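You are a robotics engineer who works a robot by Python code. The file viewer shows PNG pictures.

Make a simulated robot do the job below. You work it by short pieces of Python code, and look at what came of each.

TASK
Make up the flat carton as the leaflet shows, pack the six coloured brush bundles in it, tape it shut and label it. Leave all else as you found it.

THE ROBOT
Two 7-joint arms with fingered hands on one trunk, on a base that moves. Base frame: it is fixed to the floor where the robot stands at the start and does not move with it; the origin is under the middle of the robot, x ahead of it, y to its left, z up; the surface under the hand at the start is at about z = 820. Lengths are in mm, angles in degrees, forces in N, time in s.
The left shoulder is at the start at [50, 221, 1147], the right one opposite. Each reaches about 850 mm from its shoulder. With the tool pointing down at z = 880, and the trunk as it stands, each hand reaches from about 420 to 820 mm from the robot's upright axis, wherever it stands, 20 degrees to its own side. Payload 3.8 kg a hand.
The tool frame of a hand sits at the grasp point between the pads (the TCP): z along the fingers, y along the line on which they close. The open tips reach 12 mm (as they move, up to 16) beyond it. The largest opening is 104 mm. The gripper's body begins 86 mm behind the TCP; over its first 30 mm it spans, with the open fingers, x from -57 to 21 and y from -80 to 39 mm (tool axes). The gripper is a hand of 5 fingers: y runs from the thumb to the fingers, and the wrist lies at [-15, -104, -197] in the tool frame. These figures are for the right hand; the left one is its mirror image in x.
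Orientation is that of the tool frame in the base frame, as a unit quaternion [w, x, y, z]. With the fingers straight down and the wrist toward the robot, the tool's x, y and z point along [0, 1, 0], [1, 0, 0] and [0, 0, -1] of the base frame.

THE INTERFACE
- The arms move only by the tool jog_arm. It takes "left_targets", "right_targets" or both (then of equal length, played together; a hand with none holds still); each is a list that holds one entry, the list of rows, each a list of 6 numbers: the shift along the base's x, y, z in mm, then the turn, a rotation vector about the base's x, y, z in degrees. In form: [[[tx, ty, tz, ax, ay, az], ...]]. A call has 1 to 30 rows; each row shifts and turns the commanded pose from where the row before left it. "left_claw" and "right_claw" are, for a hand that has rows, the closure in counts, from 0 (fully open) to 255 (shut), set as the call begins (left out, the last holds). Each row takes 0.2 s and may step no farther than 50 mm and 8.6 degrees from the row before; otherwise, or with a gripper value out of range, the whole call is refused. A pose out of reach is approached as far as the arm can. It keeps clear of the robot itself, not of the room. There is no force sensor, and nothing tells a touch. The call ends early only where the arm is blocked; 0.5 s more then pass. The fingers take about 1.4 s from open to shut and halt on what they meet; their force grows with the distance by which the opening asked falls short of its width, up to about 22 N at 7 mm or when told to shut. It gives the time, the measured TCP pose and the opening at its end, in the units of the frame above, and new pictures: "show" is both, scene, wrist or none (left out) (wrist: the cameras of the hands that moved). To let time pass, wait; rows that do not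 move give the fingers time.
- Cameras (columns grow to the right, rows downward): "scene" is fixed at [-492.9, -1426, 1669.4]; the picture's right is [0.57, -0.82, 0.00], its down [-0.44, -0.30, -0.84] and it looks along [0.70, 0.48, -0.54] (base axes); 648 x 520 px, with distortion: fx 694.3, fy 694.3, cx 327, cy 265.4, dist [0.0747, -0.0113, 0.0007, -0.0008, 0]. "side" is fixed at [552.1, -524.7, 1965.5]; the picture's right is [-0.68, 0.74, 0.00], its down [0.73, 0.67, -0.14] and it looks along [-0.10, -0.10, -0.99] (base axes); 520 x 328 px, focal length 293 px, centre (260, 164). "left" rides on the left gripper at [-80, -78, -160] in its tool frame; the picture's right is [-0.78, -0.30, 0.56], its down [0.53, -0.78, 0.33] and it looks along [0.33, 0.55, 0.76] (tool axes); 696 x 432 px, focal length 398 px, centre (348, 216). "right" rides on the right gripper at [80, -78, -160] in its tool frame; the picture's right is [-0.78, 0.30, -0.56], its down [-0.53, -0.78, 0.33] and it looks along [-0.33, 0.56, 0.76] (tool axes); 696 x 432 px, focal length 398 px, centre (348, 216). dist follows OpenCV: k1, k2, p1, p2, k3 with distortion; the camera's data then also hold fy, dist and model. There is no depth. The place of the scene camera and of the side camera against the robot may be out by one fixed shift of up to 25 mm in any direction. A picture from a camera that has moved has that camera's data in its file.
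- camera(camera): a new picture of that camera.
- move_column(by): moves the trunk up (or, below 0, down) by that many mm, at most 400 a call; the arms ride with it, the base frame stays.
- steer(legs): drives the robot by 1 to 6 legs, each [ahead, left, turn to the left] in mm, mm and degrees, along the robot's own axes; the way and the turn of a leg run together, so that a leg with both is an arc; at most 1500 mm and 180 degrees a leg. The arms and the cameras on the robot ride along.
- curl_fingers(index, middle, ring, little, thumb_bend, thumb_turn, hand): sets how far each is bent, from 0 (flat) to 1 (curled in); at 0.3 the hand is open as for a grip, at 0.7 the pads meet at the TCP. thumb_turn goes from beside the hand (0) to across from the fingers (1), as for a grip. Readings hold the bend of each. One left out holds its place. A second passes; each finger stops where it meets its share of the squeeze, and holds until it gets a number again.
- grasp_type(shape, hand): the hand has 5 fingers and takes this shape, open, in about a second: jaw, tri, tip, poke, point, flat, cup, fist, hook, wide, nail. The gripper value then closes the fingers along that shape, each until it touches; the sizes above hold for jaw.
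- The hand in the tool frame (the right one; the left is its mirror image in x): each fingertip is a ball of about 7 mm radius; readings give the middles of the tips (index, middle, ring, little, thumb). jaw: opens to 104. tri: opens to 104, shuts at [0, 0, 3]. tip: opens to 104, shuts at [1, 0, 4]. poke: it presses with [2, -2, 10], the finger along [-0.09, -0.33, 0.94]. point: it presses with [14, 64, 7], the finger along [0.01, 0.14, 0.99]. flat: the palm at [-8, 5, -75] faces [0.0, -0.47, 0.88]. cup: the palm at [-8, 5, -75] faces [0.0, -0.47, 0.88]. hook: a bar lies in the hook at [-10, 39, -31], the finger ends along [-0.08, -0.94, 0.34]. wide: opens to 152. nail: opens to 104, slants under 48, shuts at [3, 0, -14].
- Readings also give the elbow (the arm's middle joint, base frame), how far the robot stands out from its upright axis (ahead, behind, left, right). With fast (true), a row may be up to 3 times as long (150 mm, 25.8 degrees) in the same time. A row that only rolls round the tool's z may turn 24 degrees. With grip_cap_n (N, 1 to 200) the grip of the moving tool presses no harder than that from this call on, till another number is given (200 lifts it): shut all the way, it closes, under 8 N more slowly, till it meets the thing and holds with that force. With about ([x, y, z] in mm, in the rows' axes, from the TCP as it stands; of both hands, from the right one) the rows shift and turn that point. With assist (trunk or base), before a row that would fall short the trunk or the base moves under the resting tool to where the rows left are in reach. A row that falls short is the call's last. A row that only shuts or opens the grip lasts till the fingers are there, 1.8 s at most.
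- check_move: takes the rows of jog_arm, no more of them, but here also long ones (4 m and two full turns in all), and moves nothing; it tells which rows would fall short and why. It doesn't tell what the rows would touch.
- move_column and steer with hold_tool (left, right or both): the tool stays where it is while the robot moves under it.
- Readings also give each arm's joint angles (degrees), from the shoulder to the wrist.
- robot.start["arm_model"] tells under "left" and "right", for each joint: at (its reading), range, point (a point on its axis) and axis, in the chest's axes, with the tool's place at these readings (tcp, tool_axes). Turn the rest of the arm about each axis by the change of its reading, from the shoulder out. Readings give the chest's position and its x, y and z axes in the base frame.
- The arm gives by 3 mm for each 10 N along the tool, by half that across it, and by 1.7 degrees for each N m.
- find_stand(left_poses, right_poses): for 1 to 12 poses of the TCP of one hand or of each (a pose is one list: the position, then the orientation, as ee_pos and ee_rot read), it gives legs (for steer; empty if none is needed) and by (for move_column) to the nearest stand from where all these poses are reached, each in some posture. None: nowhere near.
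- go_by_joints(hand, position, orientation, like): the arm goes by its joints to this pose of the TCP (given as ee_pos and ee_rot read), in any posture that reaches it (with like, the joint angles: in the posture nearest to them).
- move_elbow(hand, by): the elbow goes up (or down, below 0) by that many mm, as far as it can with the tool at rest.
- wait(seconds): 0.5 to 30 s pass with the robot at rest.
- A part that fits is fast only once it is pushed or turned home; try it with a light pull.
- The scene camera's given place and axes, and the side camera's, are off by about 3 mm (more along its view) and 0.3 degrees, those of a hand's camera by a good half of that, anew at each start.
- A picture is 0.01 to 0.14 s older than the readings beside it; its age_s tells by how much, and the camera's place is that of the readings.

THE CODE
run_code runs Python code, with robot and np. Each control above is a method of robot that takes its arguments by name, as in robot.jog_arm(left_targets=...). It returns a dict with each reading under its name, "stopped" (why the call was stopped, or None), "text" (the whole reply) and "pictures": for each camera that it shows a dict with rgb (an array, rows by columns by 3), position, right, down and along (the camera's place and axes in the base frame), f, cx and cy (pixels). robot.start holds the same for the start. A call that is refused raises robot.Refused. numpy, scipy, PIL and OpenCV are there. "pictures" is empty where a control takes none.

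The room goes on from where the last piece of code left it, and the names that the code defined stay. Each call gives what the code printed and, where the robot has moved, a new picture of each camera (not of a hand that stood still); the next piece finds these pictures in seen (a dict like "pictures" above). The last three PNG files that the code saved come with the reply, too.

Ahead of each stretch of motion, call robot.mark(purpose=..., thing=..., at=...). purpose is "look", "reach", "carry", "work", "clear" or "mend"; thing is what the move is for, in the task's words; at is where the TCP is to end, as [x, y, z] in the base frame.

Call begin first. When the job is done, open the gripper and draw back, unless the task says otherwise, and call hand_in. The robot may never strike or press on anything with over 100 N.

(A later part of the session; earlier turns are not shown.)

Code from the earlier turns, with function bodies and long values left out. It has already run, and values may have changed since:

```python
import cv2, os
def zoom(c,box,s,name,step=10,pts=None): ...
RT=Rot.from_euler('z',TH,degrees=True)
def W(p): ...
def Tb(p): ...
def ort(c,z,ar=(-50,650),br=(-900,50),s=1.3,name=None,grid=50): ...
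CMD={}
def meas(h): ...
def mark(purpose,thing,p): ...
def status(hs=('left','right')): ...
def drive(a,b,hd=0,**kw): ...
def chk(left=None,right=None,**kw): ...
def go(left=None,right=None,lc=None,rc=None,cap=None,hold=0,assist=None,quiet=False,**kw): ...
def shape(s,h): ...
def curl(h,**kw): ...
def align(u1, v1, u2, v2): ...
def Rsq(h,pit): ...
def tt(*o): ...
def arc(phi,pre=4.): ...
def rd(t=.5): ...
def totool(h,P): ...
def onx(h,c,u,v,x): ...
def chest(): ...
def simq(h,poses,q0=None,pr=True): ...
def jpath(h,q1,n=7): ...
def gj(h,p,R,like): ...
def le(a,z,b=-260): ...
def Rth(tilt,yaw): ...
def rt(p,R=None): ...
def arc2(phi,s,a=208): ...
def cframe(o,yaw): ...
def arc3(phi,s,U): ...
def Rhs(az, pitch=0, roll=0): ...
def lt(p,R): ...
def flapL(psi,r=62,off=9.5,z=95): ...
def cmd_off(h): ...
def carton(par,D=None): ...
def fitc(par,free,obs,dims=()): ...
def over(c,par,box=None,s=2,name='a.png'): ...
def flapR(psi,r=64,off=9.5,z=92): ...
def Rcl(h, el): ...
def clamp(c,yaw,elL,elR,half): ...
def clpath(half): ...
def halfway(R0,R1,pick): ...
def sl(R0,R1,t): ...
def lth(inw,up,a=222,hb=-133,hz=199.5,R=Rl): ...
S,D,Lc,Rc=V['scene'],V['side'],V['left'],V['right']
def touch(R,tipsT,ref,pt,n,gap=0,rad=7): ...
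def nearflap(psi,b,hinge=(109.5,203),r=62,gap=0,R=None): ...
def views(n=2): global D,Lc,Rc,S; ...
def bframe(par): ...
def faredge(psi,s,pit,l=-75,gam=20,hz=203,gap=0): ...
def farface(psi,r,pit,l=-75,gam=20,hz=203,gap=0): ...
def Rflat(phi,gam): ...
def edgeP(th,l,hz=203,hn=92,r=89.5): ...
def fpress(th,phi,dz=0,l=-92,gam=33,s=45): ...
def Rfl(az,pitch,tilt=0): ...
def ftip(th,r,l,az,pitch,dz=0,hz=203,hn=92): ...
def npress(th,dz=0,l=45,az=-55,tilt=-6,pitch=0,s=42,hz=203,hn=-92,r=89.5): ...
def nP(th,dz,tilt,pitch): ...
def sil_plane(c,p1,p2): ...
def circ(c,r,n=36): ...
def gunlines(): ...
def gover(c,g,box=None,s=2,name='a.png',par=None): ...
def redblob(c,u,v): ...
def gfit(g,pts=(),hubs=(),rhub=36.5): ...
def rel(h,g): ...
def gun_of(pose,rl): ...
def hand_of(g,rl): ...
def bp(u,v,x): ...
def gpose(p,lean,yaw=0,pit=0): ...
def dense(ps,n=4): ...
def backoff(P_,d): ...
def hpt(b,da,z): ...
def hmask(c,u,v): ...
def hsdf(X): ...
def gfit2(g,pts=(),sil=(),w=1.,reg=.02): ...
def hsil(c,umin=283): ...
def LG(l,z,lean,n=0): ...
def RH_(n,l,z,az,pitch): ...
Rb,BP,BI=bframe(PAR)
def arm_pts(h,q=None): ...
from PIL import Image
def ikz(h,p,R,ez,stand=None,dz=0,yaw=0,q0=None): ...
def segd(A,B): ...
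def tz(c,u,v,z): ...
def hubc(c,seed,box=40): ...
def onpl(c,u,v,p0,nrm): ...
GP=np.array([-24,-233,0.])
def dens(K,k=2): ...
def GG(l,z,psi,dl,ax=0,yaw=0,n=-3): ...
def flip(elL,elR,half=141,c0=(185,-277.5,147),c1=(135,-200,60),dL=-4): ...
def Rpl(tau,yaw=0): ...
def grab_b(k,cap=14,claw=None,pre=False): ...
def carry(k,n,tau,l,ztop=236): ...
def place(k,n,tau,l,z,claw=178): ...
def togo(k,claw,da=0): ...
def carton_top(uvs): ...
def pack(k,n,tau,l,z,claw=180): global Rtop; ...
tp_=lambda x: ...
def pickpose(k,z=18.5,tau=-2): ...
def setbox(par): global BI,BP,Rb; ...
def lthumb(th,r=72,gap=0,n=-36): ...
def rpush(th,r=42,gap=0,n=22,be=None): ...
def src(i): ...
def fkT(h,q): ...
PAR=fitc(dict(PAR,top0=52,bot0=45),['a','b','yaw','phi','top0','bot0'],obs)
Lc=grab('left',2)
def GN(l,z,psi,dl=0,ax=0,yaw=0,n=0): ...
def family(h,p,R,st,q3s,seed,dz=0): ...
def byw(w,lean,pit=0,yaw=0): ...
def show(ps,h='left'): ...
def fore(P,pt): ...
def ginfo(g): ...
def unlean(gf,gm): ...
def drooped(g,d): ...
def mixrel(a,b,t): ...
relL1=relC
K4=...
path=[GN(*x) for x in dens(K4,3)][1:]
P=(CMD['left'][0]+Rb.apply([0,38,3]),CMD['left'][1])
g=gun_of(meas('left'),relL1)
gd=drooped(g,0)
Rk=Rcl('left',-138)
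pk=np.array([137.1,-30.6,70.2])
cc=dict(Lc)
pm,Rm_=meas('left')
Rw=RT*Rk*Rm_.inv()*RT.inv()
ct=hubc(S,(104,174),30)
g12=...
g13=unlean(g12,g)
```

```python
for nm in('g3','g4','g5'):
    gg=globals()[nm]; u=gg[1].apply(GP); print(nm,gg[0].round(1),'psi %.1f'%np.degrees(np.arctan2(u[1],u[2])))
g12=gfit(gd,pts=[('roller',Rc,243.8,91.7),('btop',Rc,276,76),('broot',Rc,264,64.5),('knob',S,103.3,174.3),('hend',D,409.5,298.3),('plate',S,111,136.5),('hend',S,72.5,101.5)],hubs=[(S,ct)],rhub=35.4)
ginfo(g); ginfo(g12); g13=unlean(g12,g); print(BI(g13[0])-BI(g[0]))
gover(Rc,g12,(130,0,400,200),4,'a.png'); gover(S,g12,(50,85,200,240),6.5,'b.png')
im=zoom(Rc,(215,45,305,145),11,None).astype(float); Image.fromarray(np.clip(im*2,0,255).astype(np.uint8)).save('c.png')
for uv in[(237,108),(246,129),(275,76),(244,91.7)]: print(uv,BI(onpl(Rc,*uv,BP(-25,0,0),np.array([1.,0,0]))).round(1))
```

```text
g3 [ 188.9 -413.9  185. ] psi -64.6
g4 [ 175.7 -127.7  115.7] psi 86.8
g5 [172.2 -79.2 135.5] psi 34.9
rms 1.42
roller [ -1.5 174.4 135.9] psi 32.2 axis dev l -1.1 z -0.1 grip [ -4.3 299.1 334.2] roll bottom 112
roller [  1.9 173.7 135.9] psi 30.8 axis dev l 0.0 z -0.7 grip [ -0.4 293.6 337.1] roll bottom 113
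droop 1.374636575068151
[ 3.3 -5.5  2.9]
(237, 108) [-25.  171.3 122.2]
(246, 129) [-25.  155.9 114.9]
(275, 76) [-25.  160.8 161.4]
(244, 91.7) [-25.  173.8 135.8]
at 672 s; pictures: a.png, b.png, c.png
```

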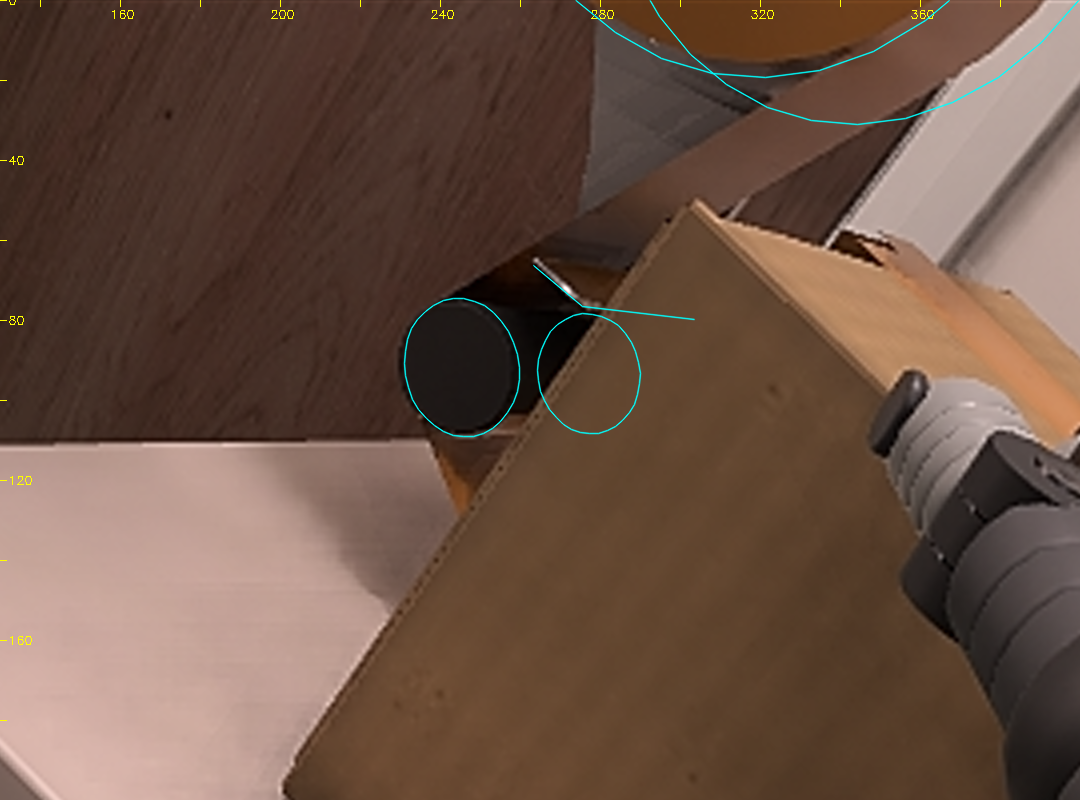

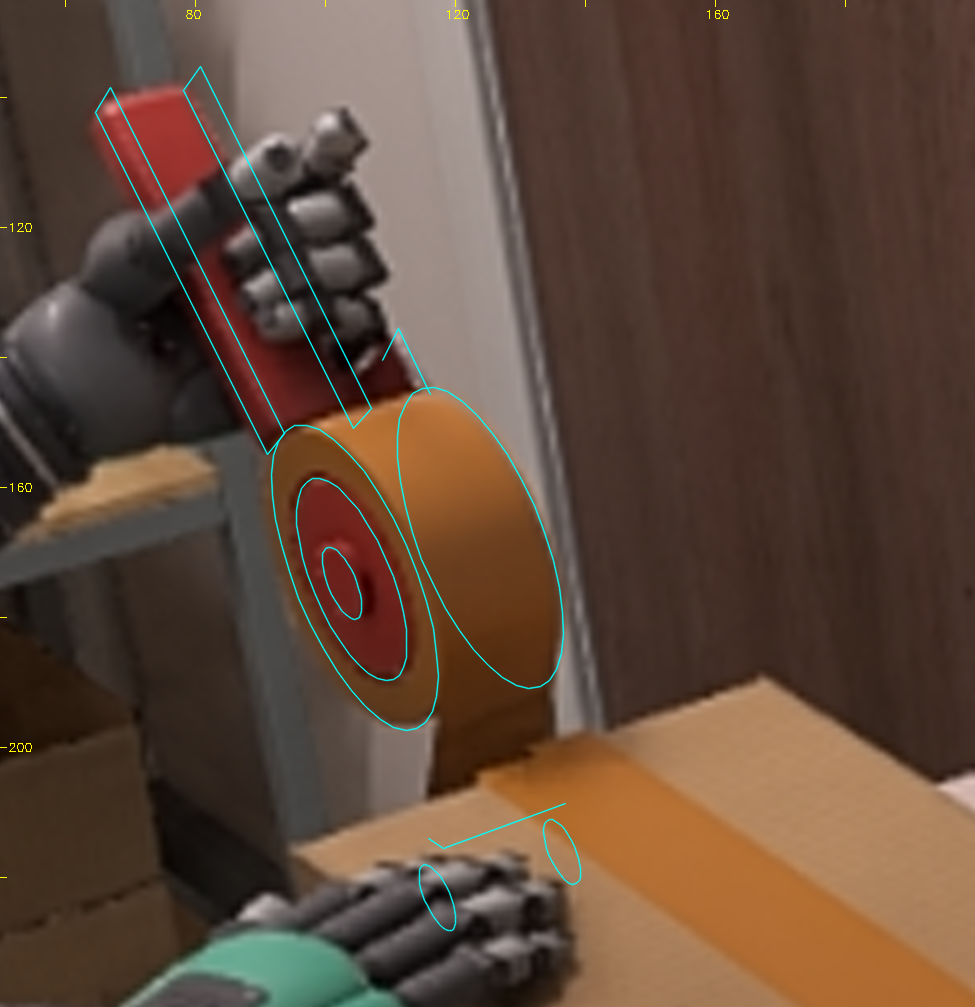

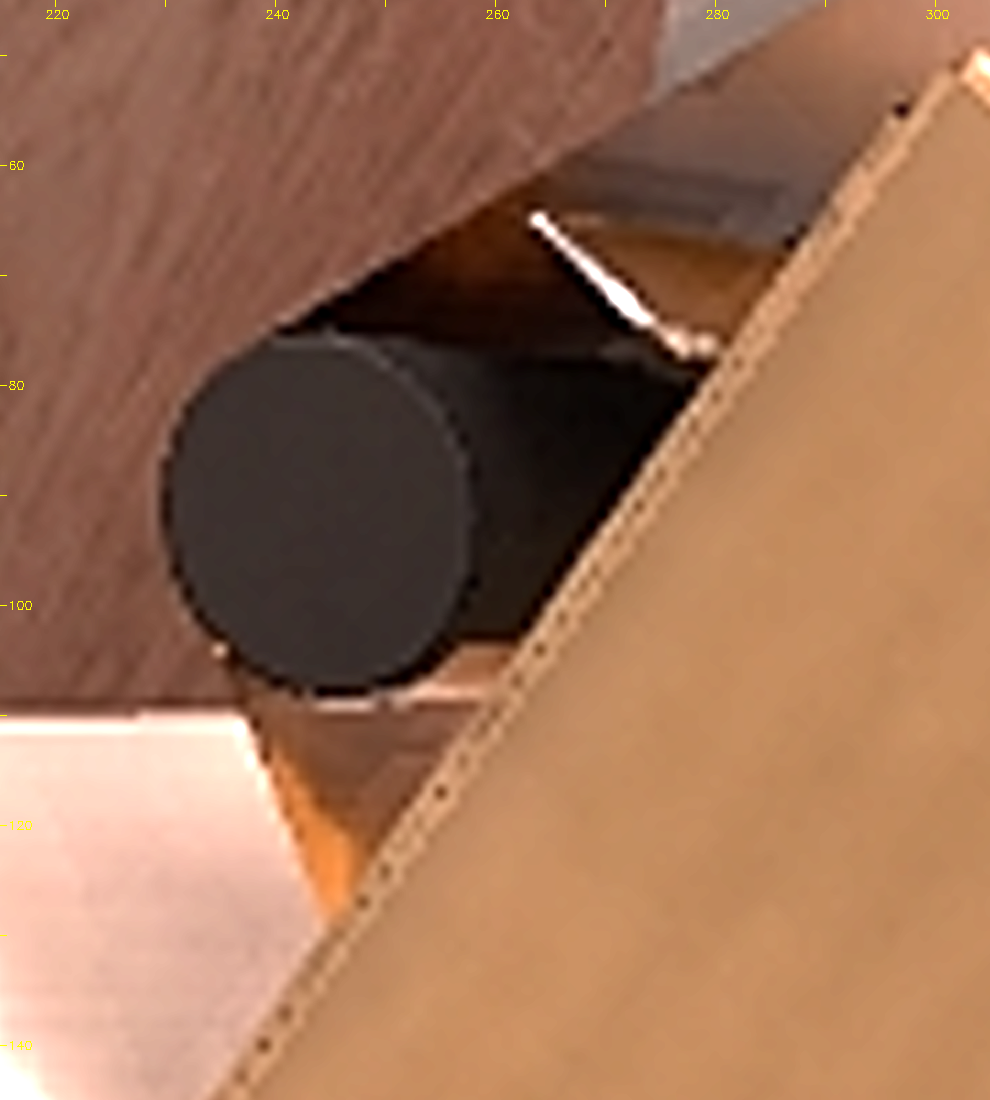

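```python
K5=np.array([(173.5,133,31.5,0,0,1,-3),(160,125,47,-1,0,1.5,-3.5),(143.3,121,53,-3,1,2,-3.5),(143,120.5,45,-3.5,1,2,-3.5),(143,121,38,-3.5,.5,2,-3.5),(142.7,126,34,-3.5,0,2,-3.5),(142,131,31,-3.5,0,2,-3.5)])
def gaps(g):
    r=BI(g[0]); c=BI(g[0]+g[1].apply([-56.3,-106.4,0])); b=BI(g[0]+g[1].apply([-25.5,-12.6,0]))
    print('roller',r[1:].round(1),'blade',b[1:].round(1),'roll-edge gap %.1f'%(np.hypot(c[1]-130.5,c[2]-204)-55))
for k in K5: gaps(gun_of(GN(k[0],k[1]+2,k[2]),relL1))
path=[GN(*x) for x in dens(K5,2)][1:]
chk(left=path,v=18,w=4)
mark('mend','tape on the top seam',path[-1][0])
go(left=path[:4],v=20,w=5)
views(4); g=gun_of(meas('left'),relL1); gd=drooped(g,-3); gaps(gd); gover(Rc,gd,(130,0,430,200),3.4,'a.png')
go(left=path[4:],v=12,w=3.5); status(['right'])
views(5); g=gun_of(meas('left'),relL1); gd=drooped(g,-3.5); gaps(gd)
gover(Rc,gd,(150,0,450,200),3.4,'b.png'); gover(S,gd,(60,100,200,240),7,'c.png')
```

```text
roller [173.5 135. ] blade [160.9 160.5] roll-edge gap 25.2
roller [160. 127.] blade [154.7 154.9] roll-edge gap 31.6
roller [143.3 123. ] blade [140.9 151.3] roll-edge gap 23.0
roller [143.  122.5] blade [136.7 150.2] roll-edge gap 11.4
roller [143. 123.] blade [133.4 149.8] roll-edge gap 2.4
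roller [142.7 128. ] blade [131.2 154. ] roll-edge gap 1.0
roller [142. 133.] blade [129.2 158.4] roll-edge gap 1.7
13 rows: every row is in reach
left fingertips at the last pose, as now bent (base frame): [[476.0, -146.0, 1115.0], [446.0, -125.0, 1073.0], [442.0, -134.0, 1061.0], [441.0, -142.0, 1054.0], [437.0, -168.0, 1124.0]]
left p [152.8 104.1 234.6] dev [-0.2 -0.5  1.4] [ 1.2 -0.1 -0.2] w 29.9 q [  3  58  15 101  56  20 153] elb [-355.  107.   78.]
roller [146.5 118.2] blade [143.5 146.4] roll-edge gap 23.0
left p [157.4  18.5 295.7] dev [1.5 1.1 3.2] [ 1.8 -0.3 -0.4] w 26.8 q [  7  64  16 110  52   8 141] elb [-343.  119.  102.]
right p [  -5.4 -180.5   50.1] dev [-0.6  2.5  5.1] [ 0.9 -2.1 -0.5] w 96.3 q [ 64   2 -76 118  -8 -90  61] elb [-130. -572.   40.]
roller [151.3 131.5] blade [137.7 156.4] roll-edge gap 4.0
at 677 s; pictures: scene, right, left, side, a.png, b.png, c.png
```

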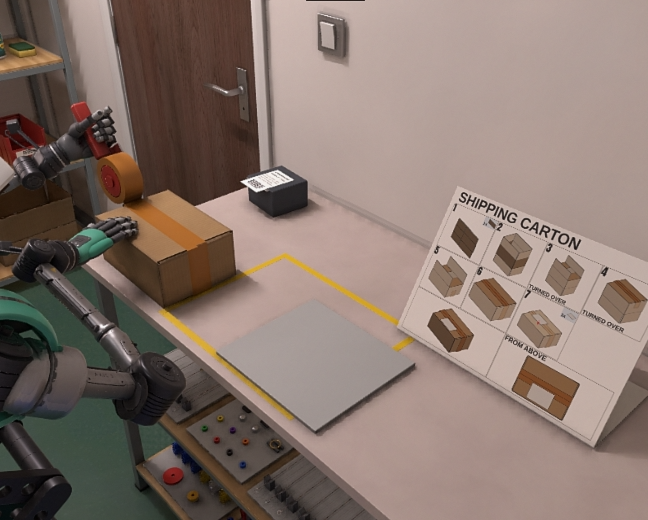

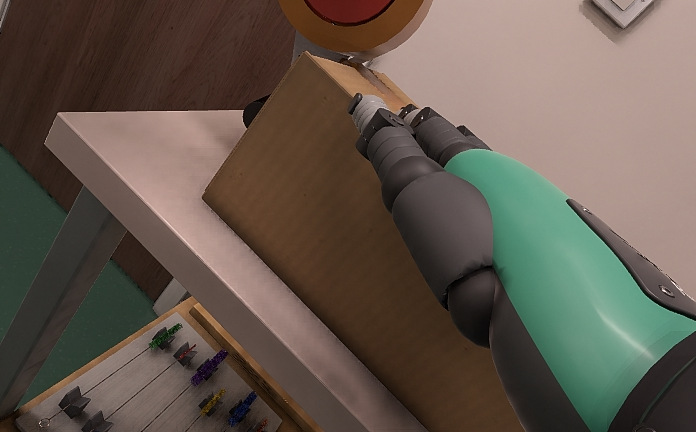

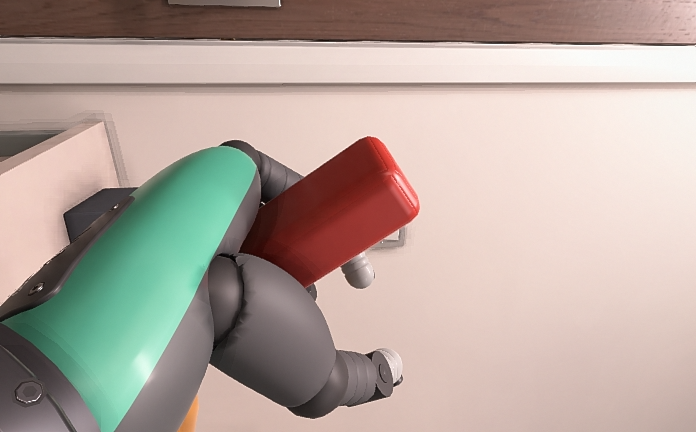

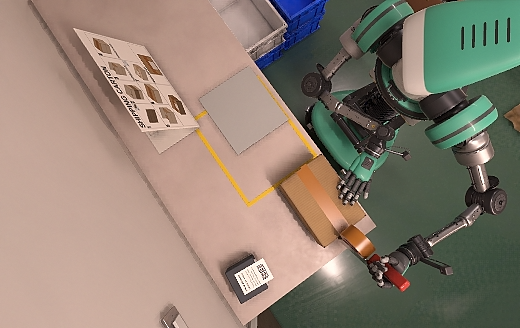

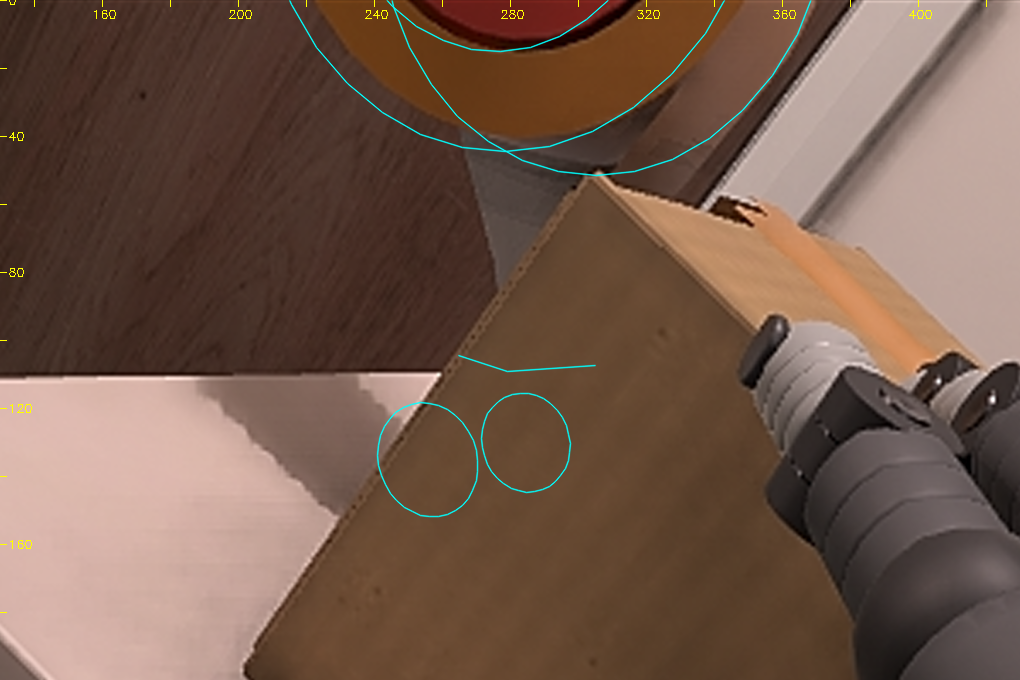

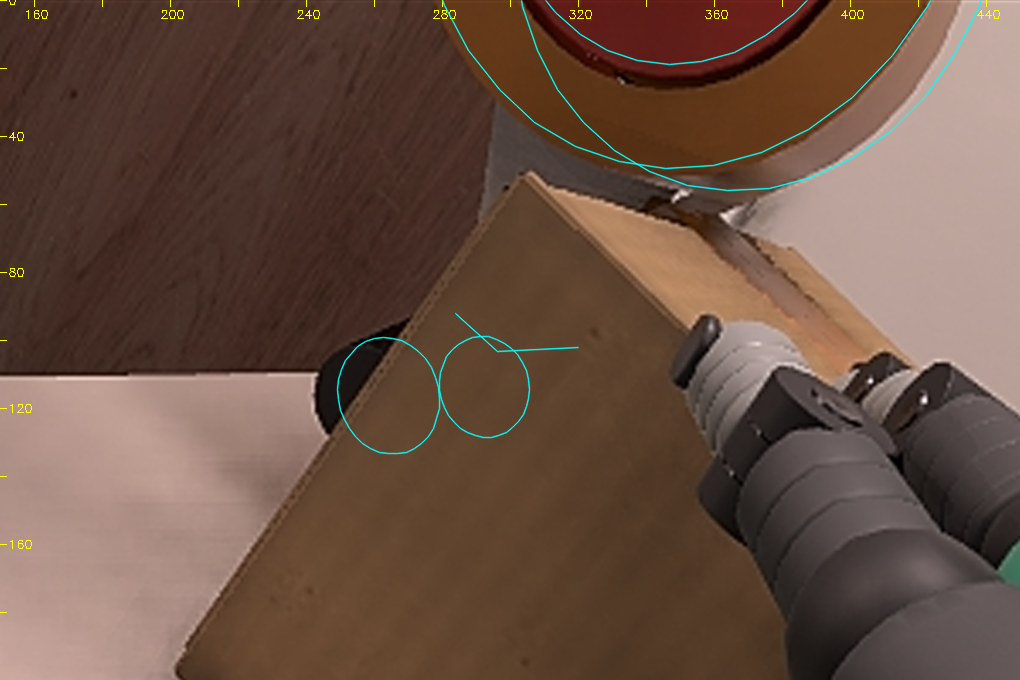

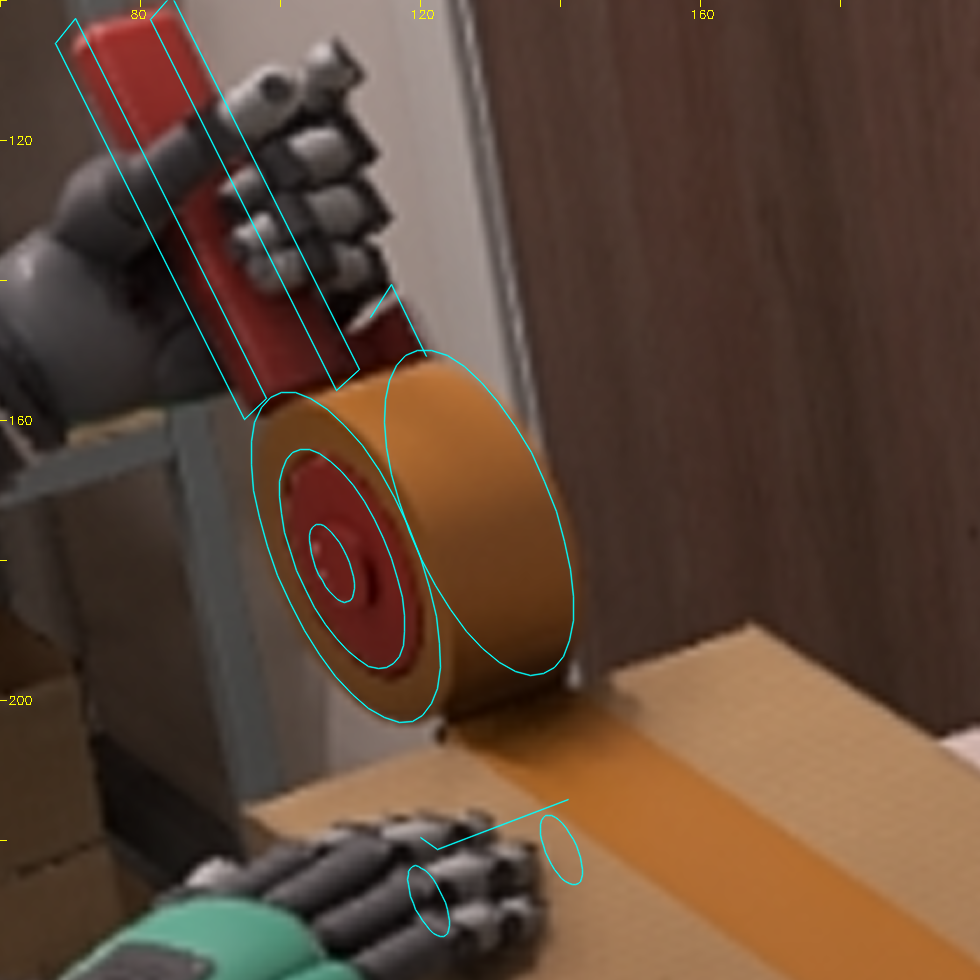

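```python
P=GN(182,136,33,-1,0,1,-3.5)
mark('clear','tape gun',P[0])
go(left=[P],v=14); status(['right'])
views(6); g=gun_of(meas('left'),relL1); gd=drooped(g,-1); gaps(gd)
im=zoom(Rc,(180,20,340,170),6.5,None).astype(float); Image.fromarray(np.clip(im*1.6,0,255).astype(np.uint8)).save('a.png'); zoom(D,(305,205,400,300),10,'b.png'); gover(Rc,gd,(130,0,430,200),3.4,'c.png')
```

```text
left p [158.1  64.3 293.3] dev [0.6 0.8 0.5] [-0.6  0.1 -0.1] w 29.4 q [ -2  72  21 103  53  18 150] elb [-349.  136.  148.]
right p [  -5.4 -181.1   50.1] dev [-0.6  1.9  5.1] [ 0.8 -2.  -0.3] w 0.0 q [ 64   2 -76 118  -8 -90  61] elb [-130. -572.   40.]
roller [180.4 137.4] blade [168.7 163.4] roll-edge gap 35.2
at 679 s; pictures: scene, right, left, side, a.png, b.png, c.png
```

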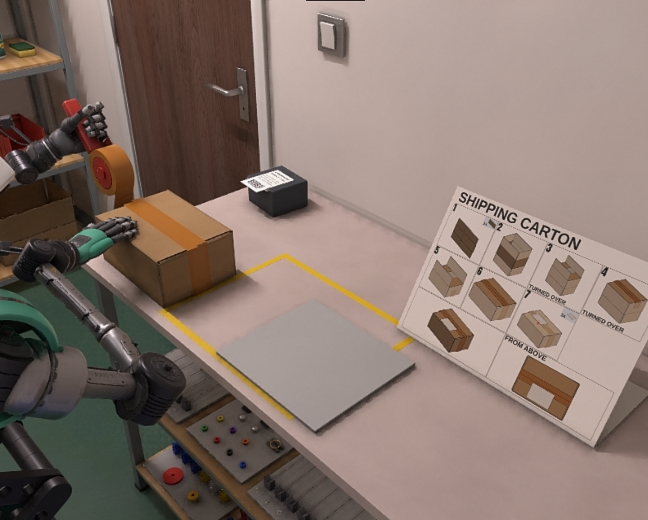

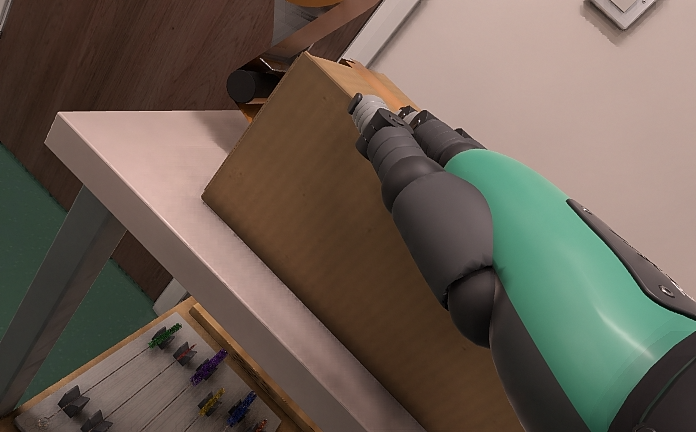

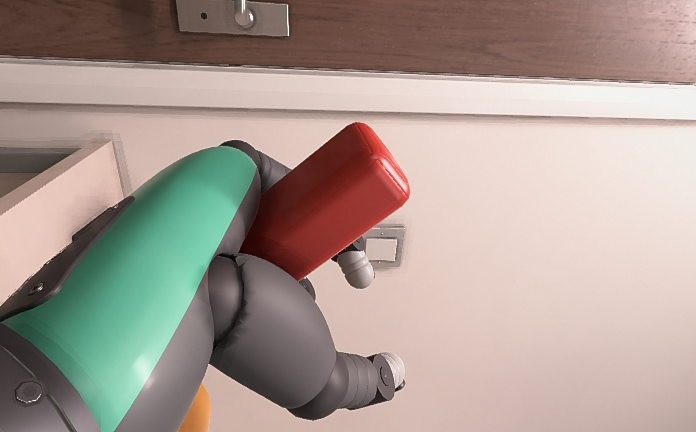

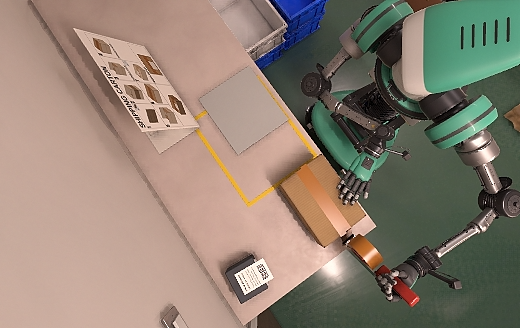

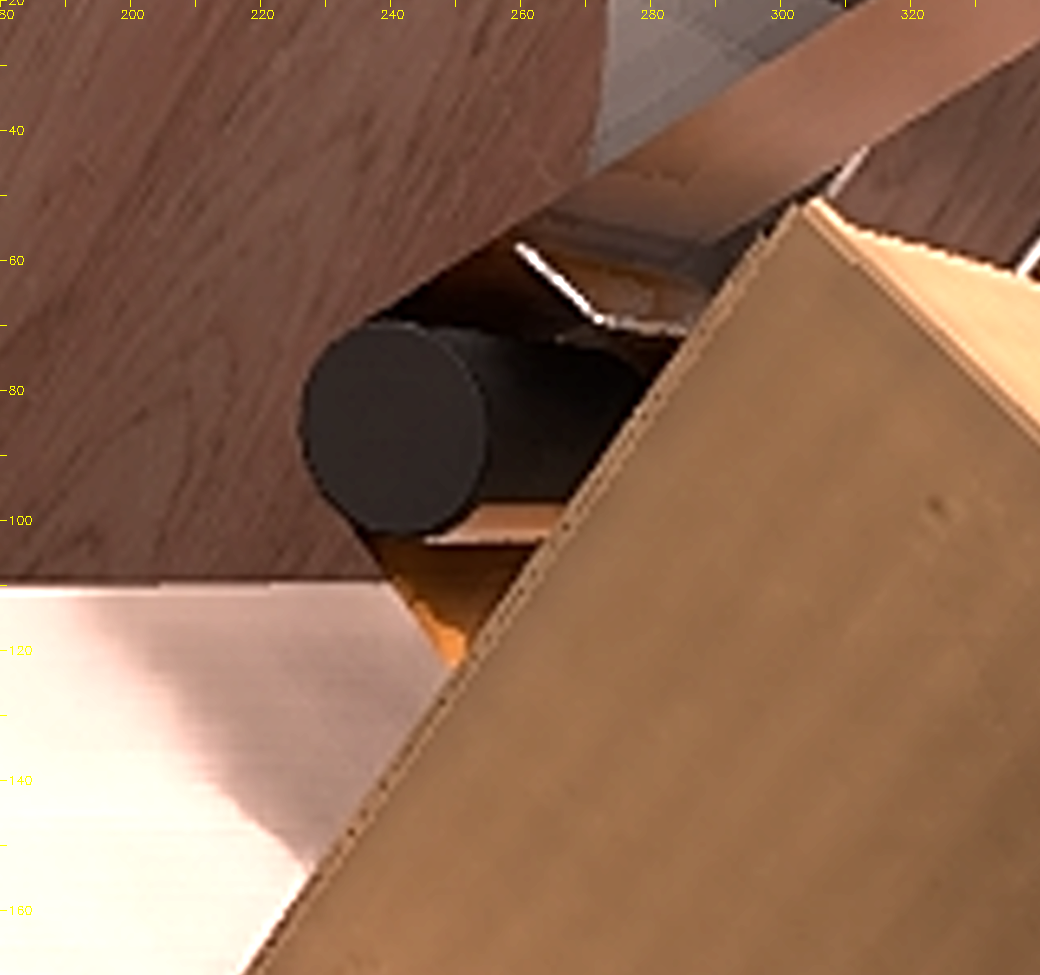

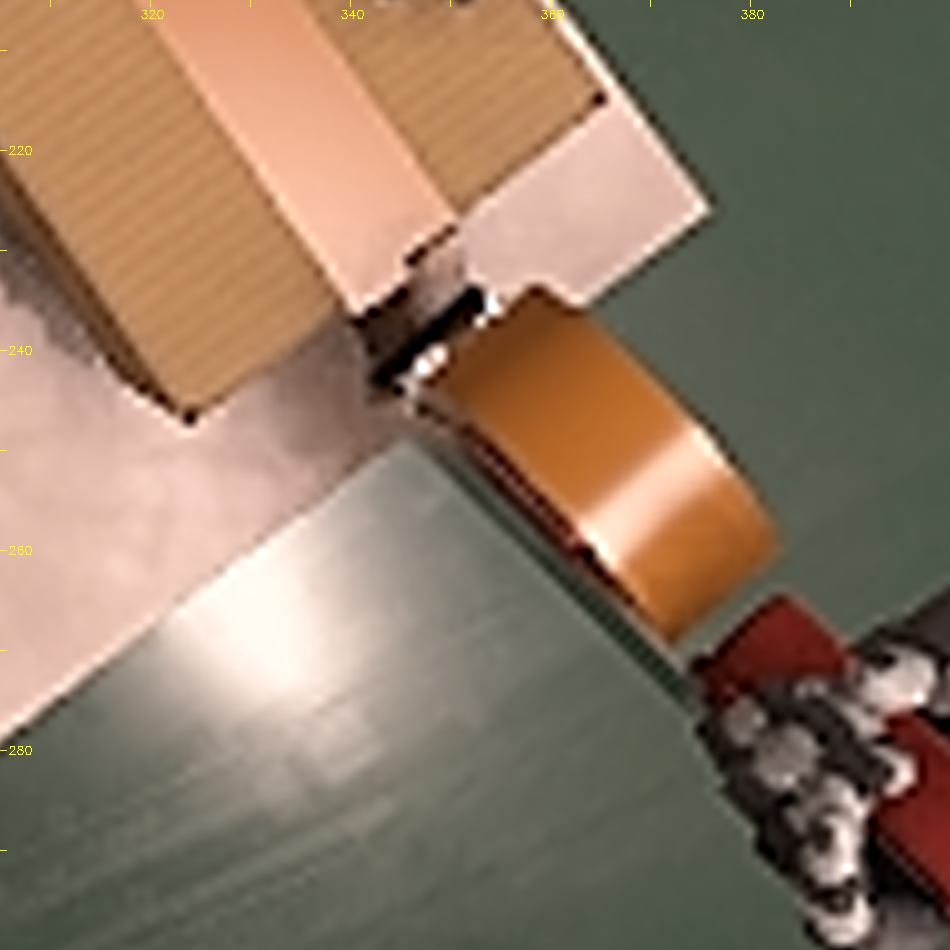

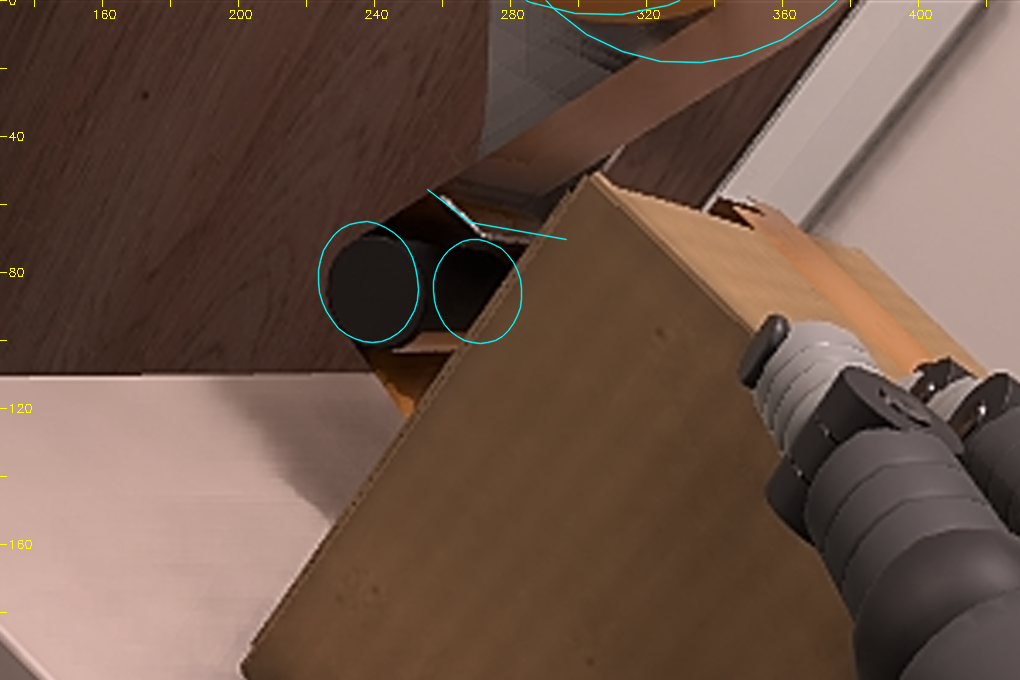

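```python
views(8)
zoom(Rc,(290,35,400,100),10,'a.png')
im=zoom(Rc,(215,50,295,135),12,None).astype(float); Image.fromarray(np.clip(im*2.2,0,255).astype(np.uint8)).save('b.png')
ct=hubc(S,(102,173),30); print(cv2.fitEllipse(ct.astype(np.float32)))
for n_ in(-22,-25):
    A,B=[BI(onpl(Rc,*uv,BP(n_,0,0),np.array([1.,0,0]))) for uv in[(233.5,99.5),(249.5,122.5)]]; print(n_,A.round(1),B.round(1),'anchor z',A[2]+(B[2]-A[2])*(A[1]-129)/(A[1]-B[1]))
    print('roller',BI(onpl(Rc,240.5,86,BP(n_,0,0),np.array([1.,0,0]))).round(1),'blade',BI(onpl(Rc,272.5,69.3,BP(n_,0,0),np.array([1.,0,0]))).round(1))
Image.fromarray(ort(D,117,(20,240),(-140,20),5,None,grid=10)).save('c.png')
```

```text
((101.82532501220703, 172.3919219970703), (11.91919994354248, 30.78302764892578), 157.2947998046875)
-22 [-22.  179.4 122.7] [-22.  158.4 118.4] anchor z 112.41968027257973
roller [-22.  180.7 134.7] blade [-22.  167.3 161.6]
-25 [-25.  177.9 123.9] [-25.  157.1 119.7] anchor z 114.0109485061764
roller [-25.  179.2 135.8] blade [-25.  165.9 162.5]
at 679 s; pictures: a.png, b.png, c.png
```

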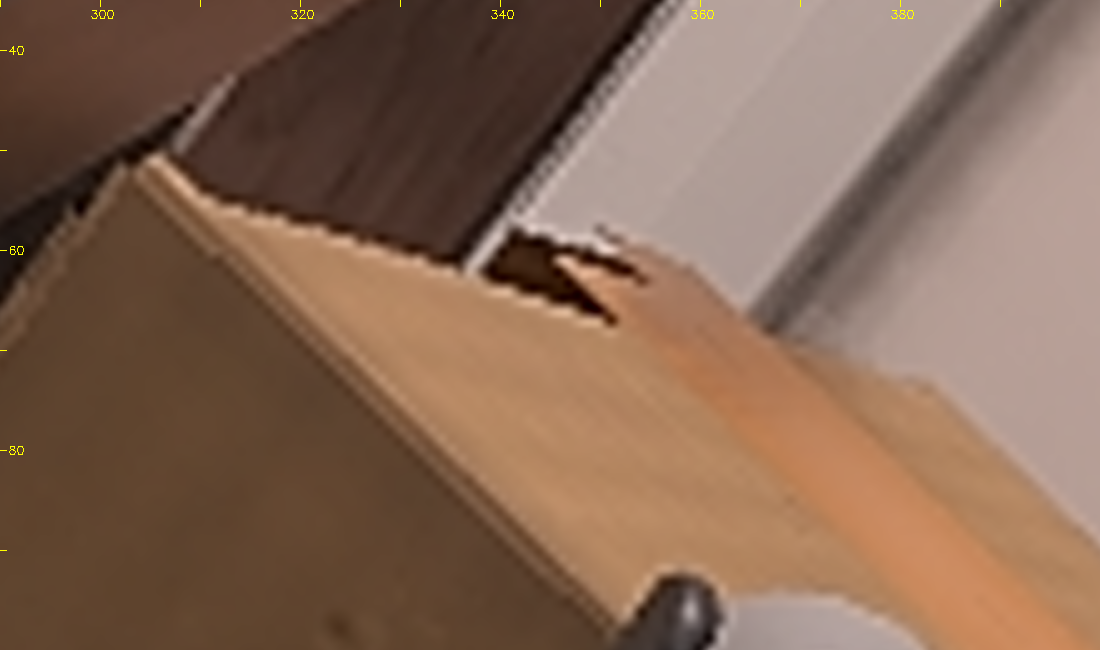

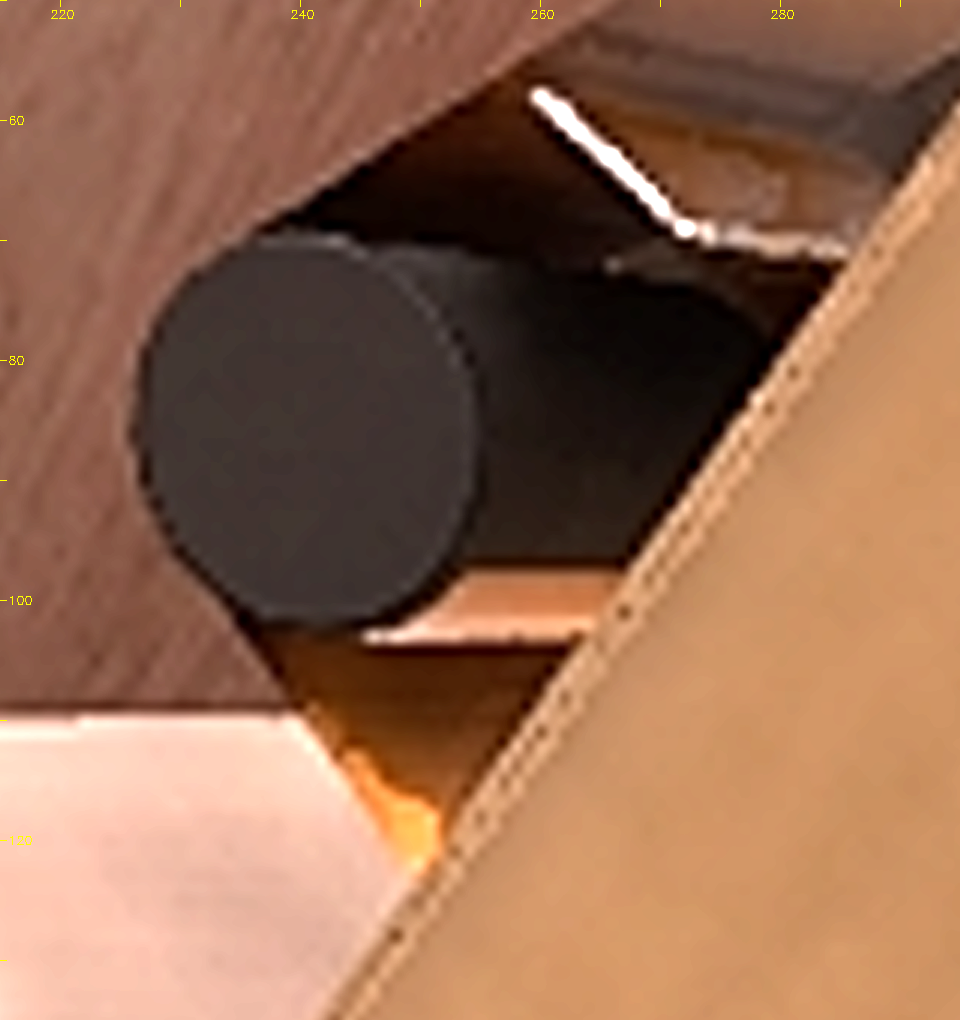

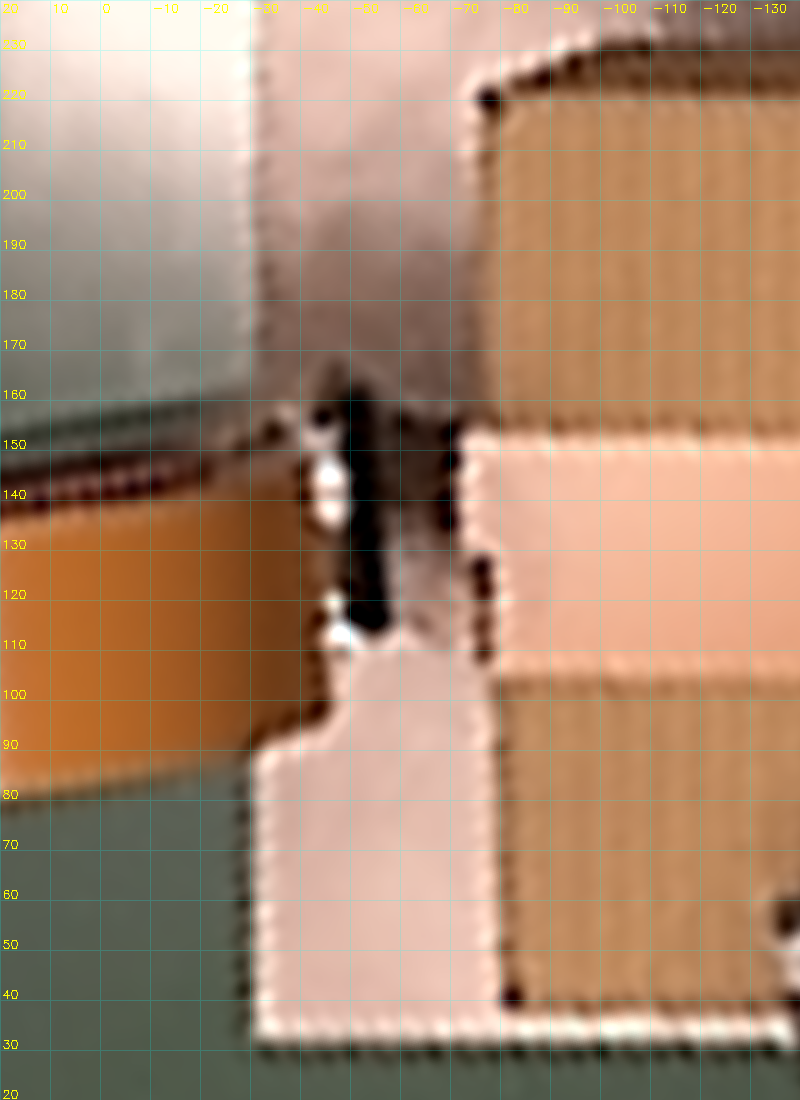

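```python
K6=np.array([(179,135,32.5,-1,0,1,-3.5),(160,127,42,-1.5,0,1.5,-3.5),(141.5,124.5,45,-2.5,0,2,-3.5),(141.5,125.5,38.5,-3.5,0,2,-3.5),(141.5,129,36.1,-3.8,0,2,-3.5),(141.5,133,34.1,-4,0,2,-3.5),(141.6,137,32.1,-4.2,0,2,-3.5),(142.2,140.5,30.1,-4.5,0,2,-3.5),(143,143,28.1,-4.5,0,2,-3.5)])
path=[GN(*x) for x in K6][1:]
chk(left=path,v=10,w=3)
mark('mend','tape on the top seam',path[-1][0])
go(left=path[:2],v=18,w=5,blend=.4,quiet=True)
go(left=path[2:],v=7,w=2.5); status(['right'])
views(5); g=gun_of(meas('left'),relL1); gd=drooped(g,-3); gaps(gd)
gover(Rc,gd,(150,0,450,200),3.4,'b.png'); gover(S,gd,(60,100,200,240),7,'c.png')
```

```text
14 rows: every row is in reach
left fingertips at the last pose, as now bent (base frame): [[474.0, -157.0, 1131.0], [445.0, -135.0, 1089.0], [440.0, -144.0, 1077.0], [440.0, -151.0, 1070.0], [436.0, -178.0, 1139.0]]
left p [158.4   5.8 311. ] dev [ 2.3 -0.9  2. ] [ 1.5 -0.1 -0.6] w 29.7 q [ 10  64  16 112  56   4 136] elb [-334.  122.  106.]
right p [  -5.4 -180.4   50. ] dev [-0.6  2.6  5. ] [ 0.7 -2.2 -0.1] w 0.0 q [ 64   2 -76 118  -8 -90  61] elb [-131. -572.   43.]
roller [143.6 146. ] blade [129.5 170.7] roll-edge gap 11.9
at 684 s; pictures: scene, left, side, b.png, c.png
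```

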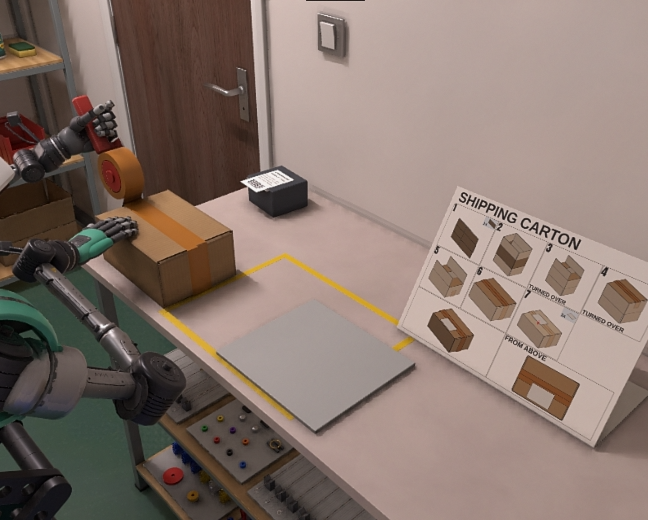

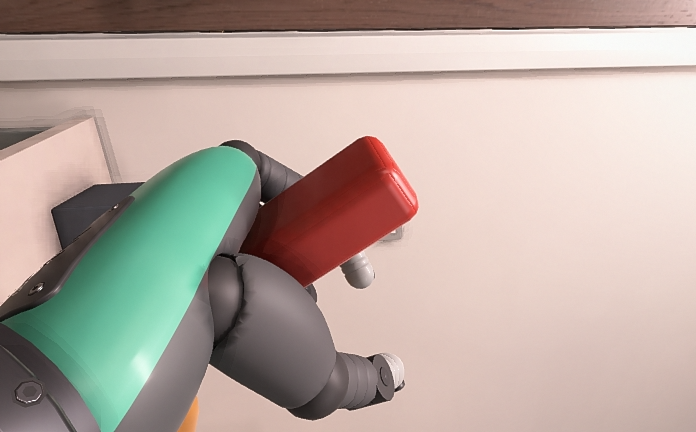

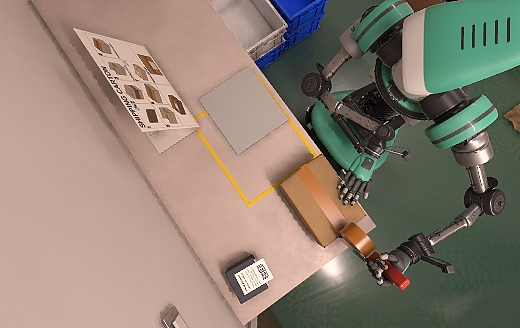

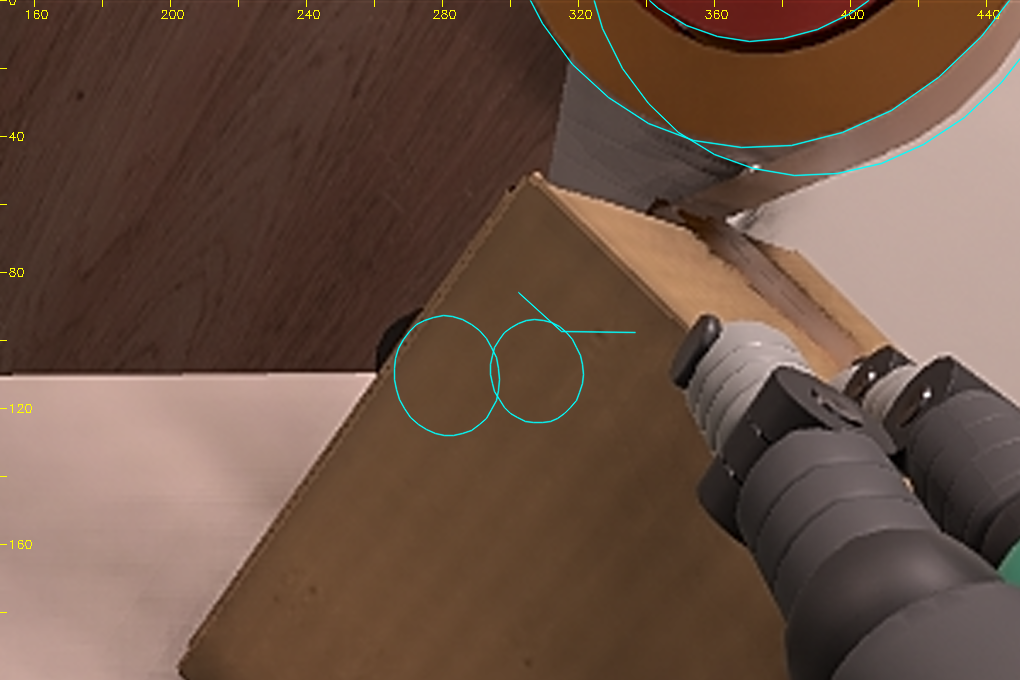

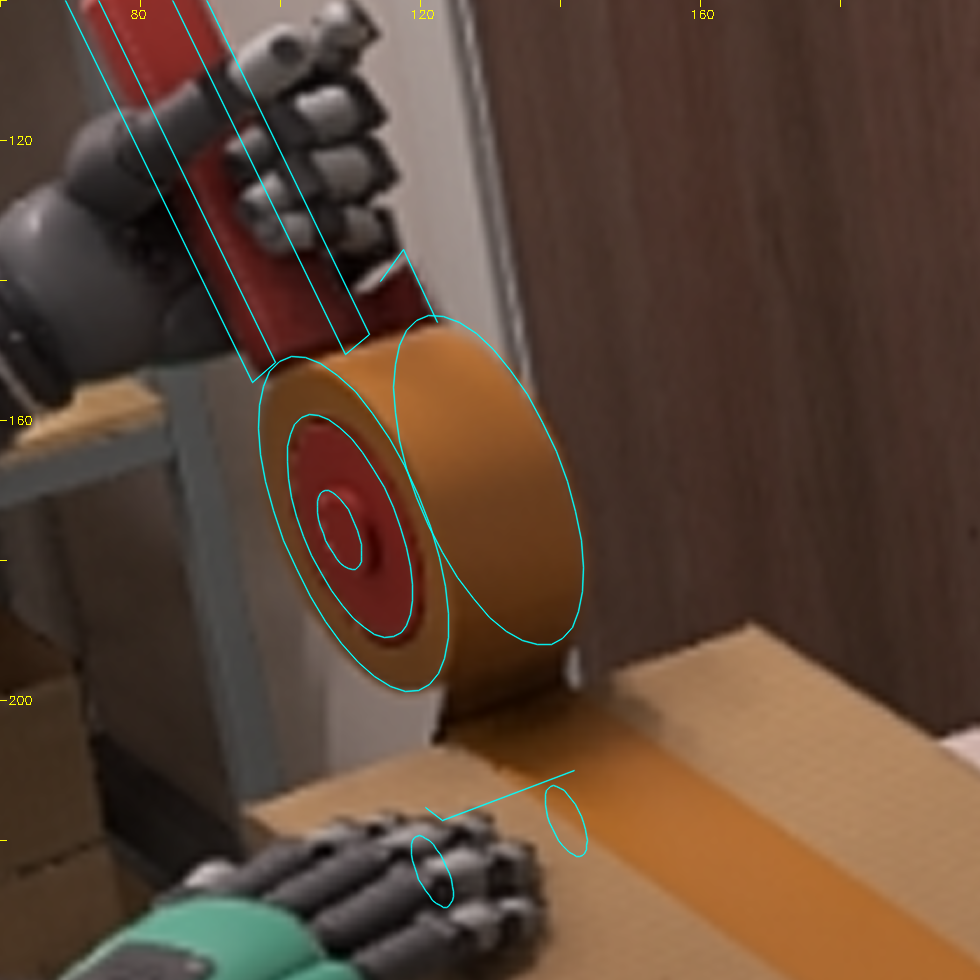

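```python
P=GN(180,143,32,-1,0,1,-3.5)
mark('clear','tape gun',P[0])
go(left=[P],v=14); status(['right'])
views(6); g=gun_of(meas('left'),relL1); gd=drooped(g,-1); gaps(gd)
im=zoom(Rc,(180,20,340,170),6.5,None).astype(float); Image.fromarray(np.clip(im*1.6,0,255).astype(np.uint8)).save('a.png'); zoom(D,(305,205,400,300),10,'b.png')
```

```text
left p [160.   54.7 302.4] dev [ 2.4 -2.4  1.1] [-0.2 -0.  -0.1] w 29.0 q [ -3  74  22 104  56  17 147] elb [-344.  137.  154.]
right p [  -5.2 -180.7   50.3] dev [-0.4  2.3  5.3] [ 0.8 -2.2 -0.1] w 0.0 q [ 64   2 -76 118  -8 -90  60] elb [-131. -572.   42.]
roller [176.7 144.4] blade [164.4 170. ] roll-edge gap 34.6
at 685 s; pictures: scene, left, side, a.png, b.png
```

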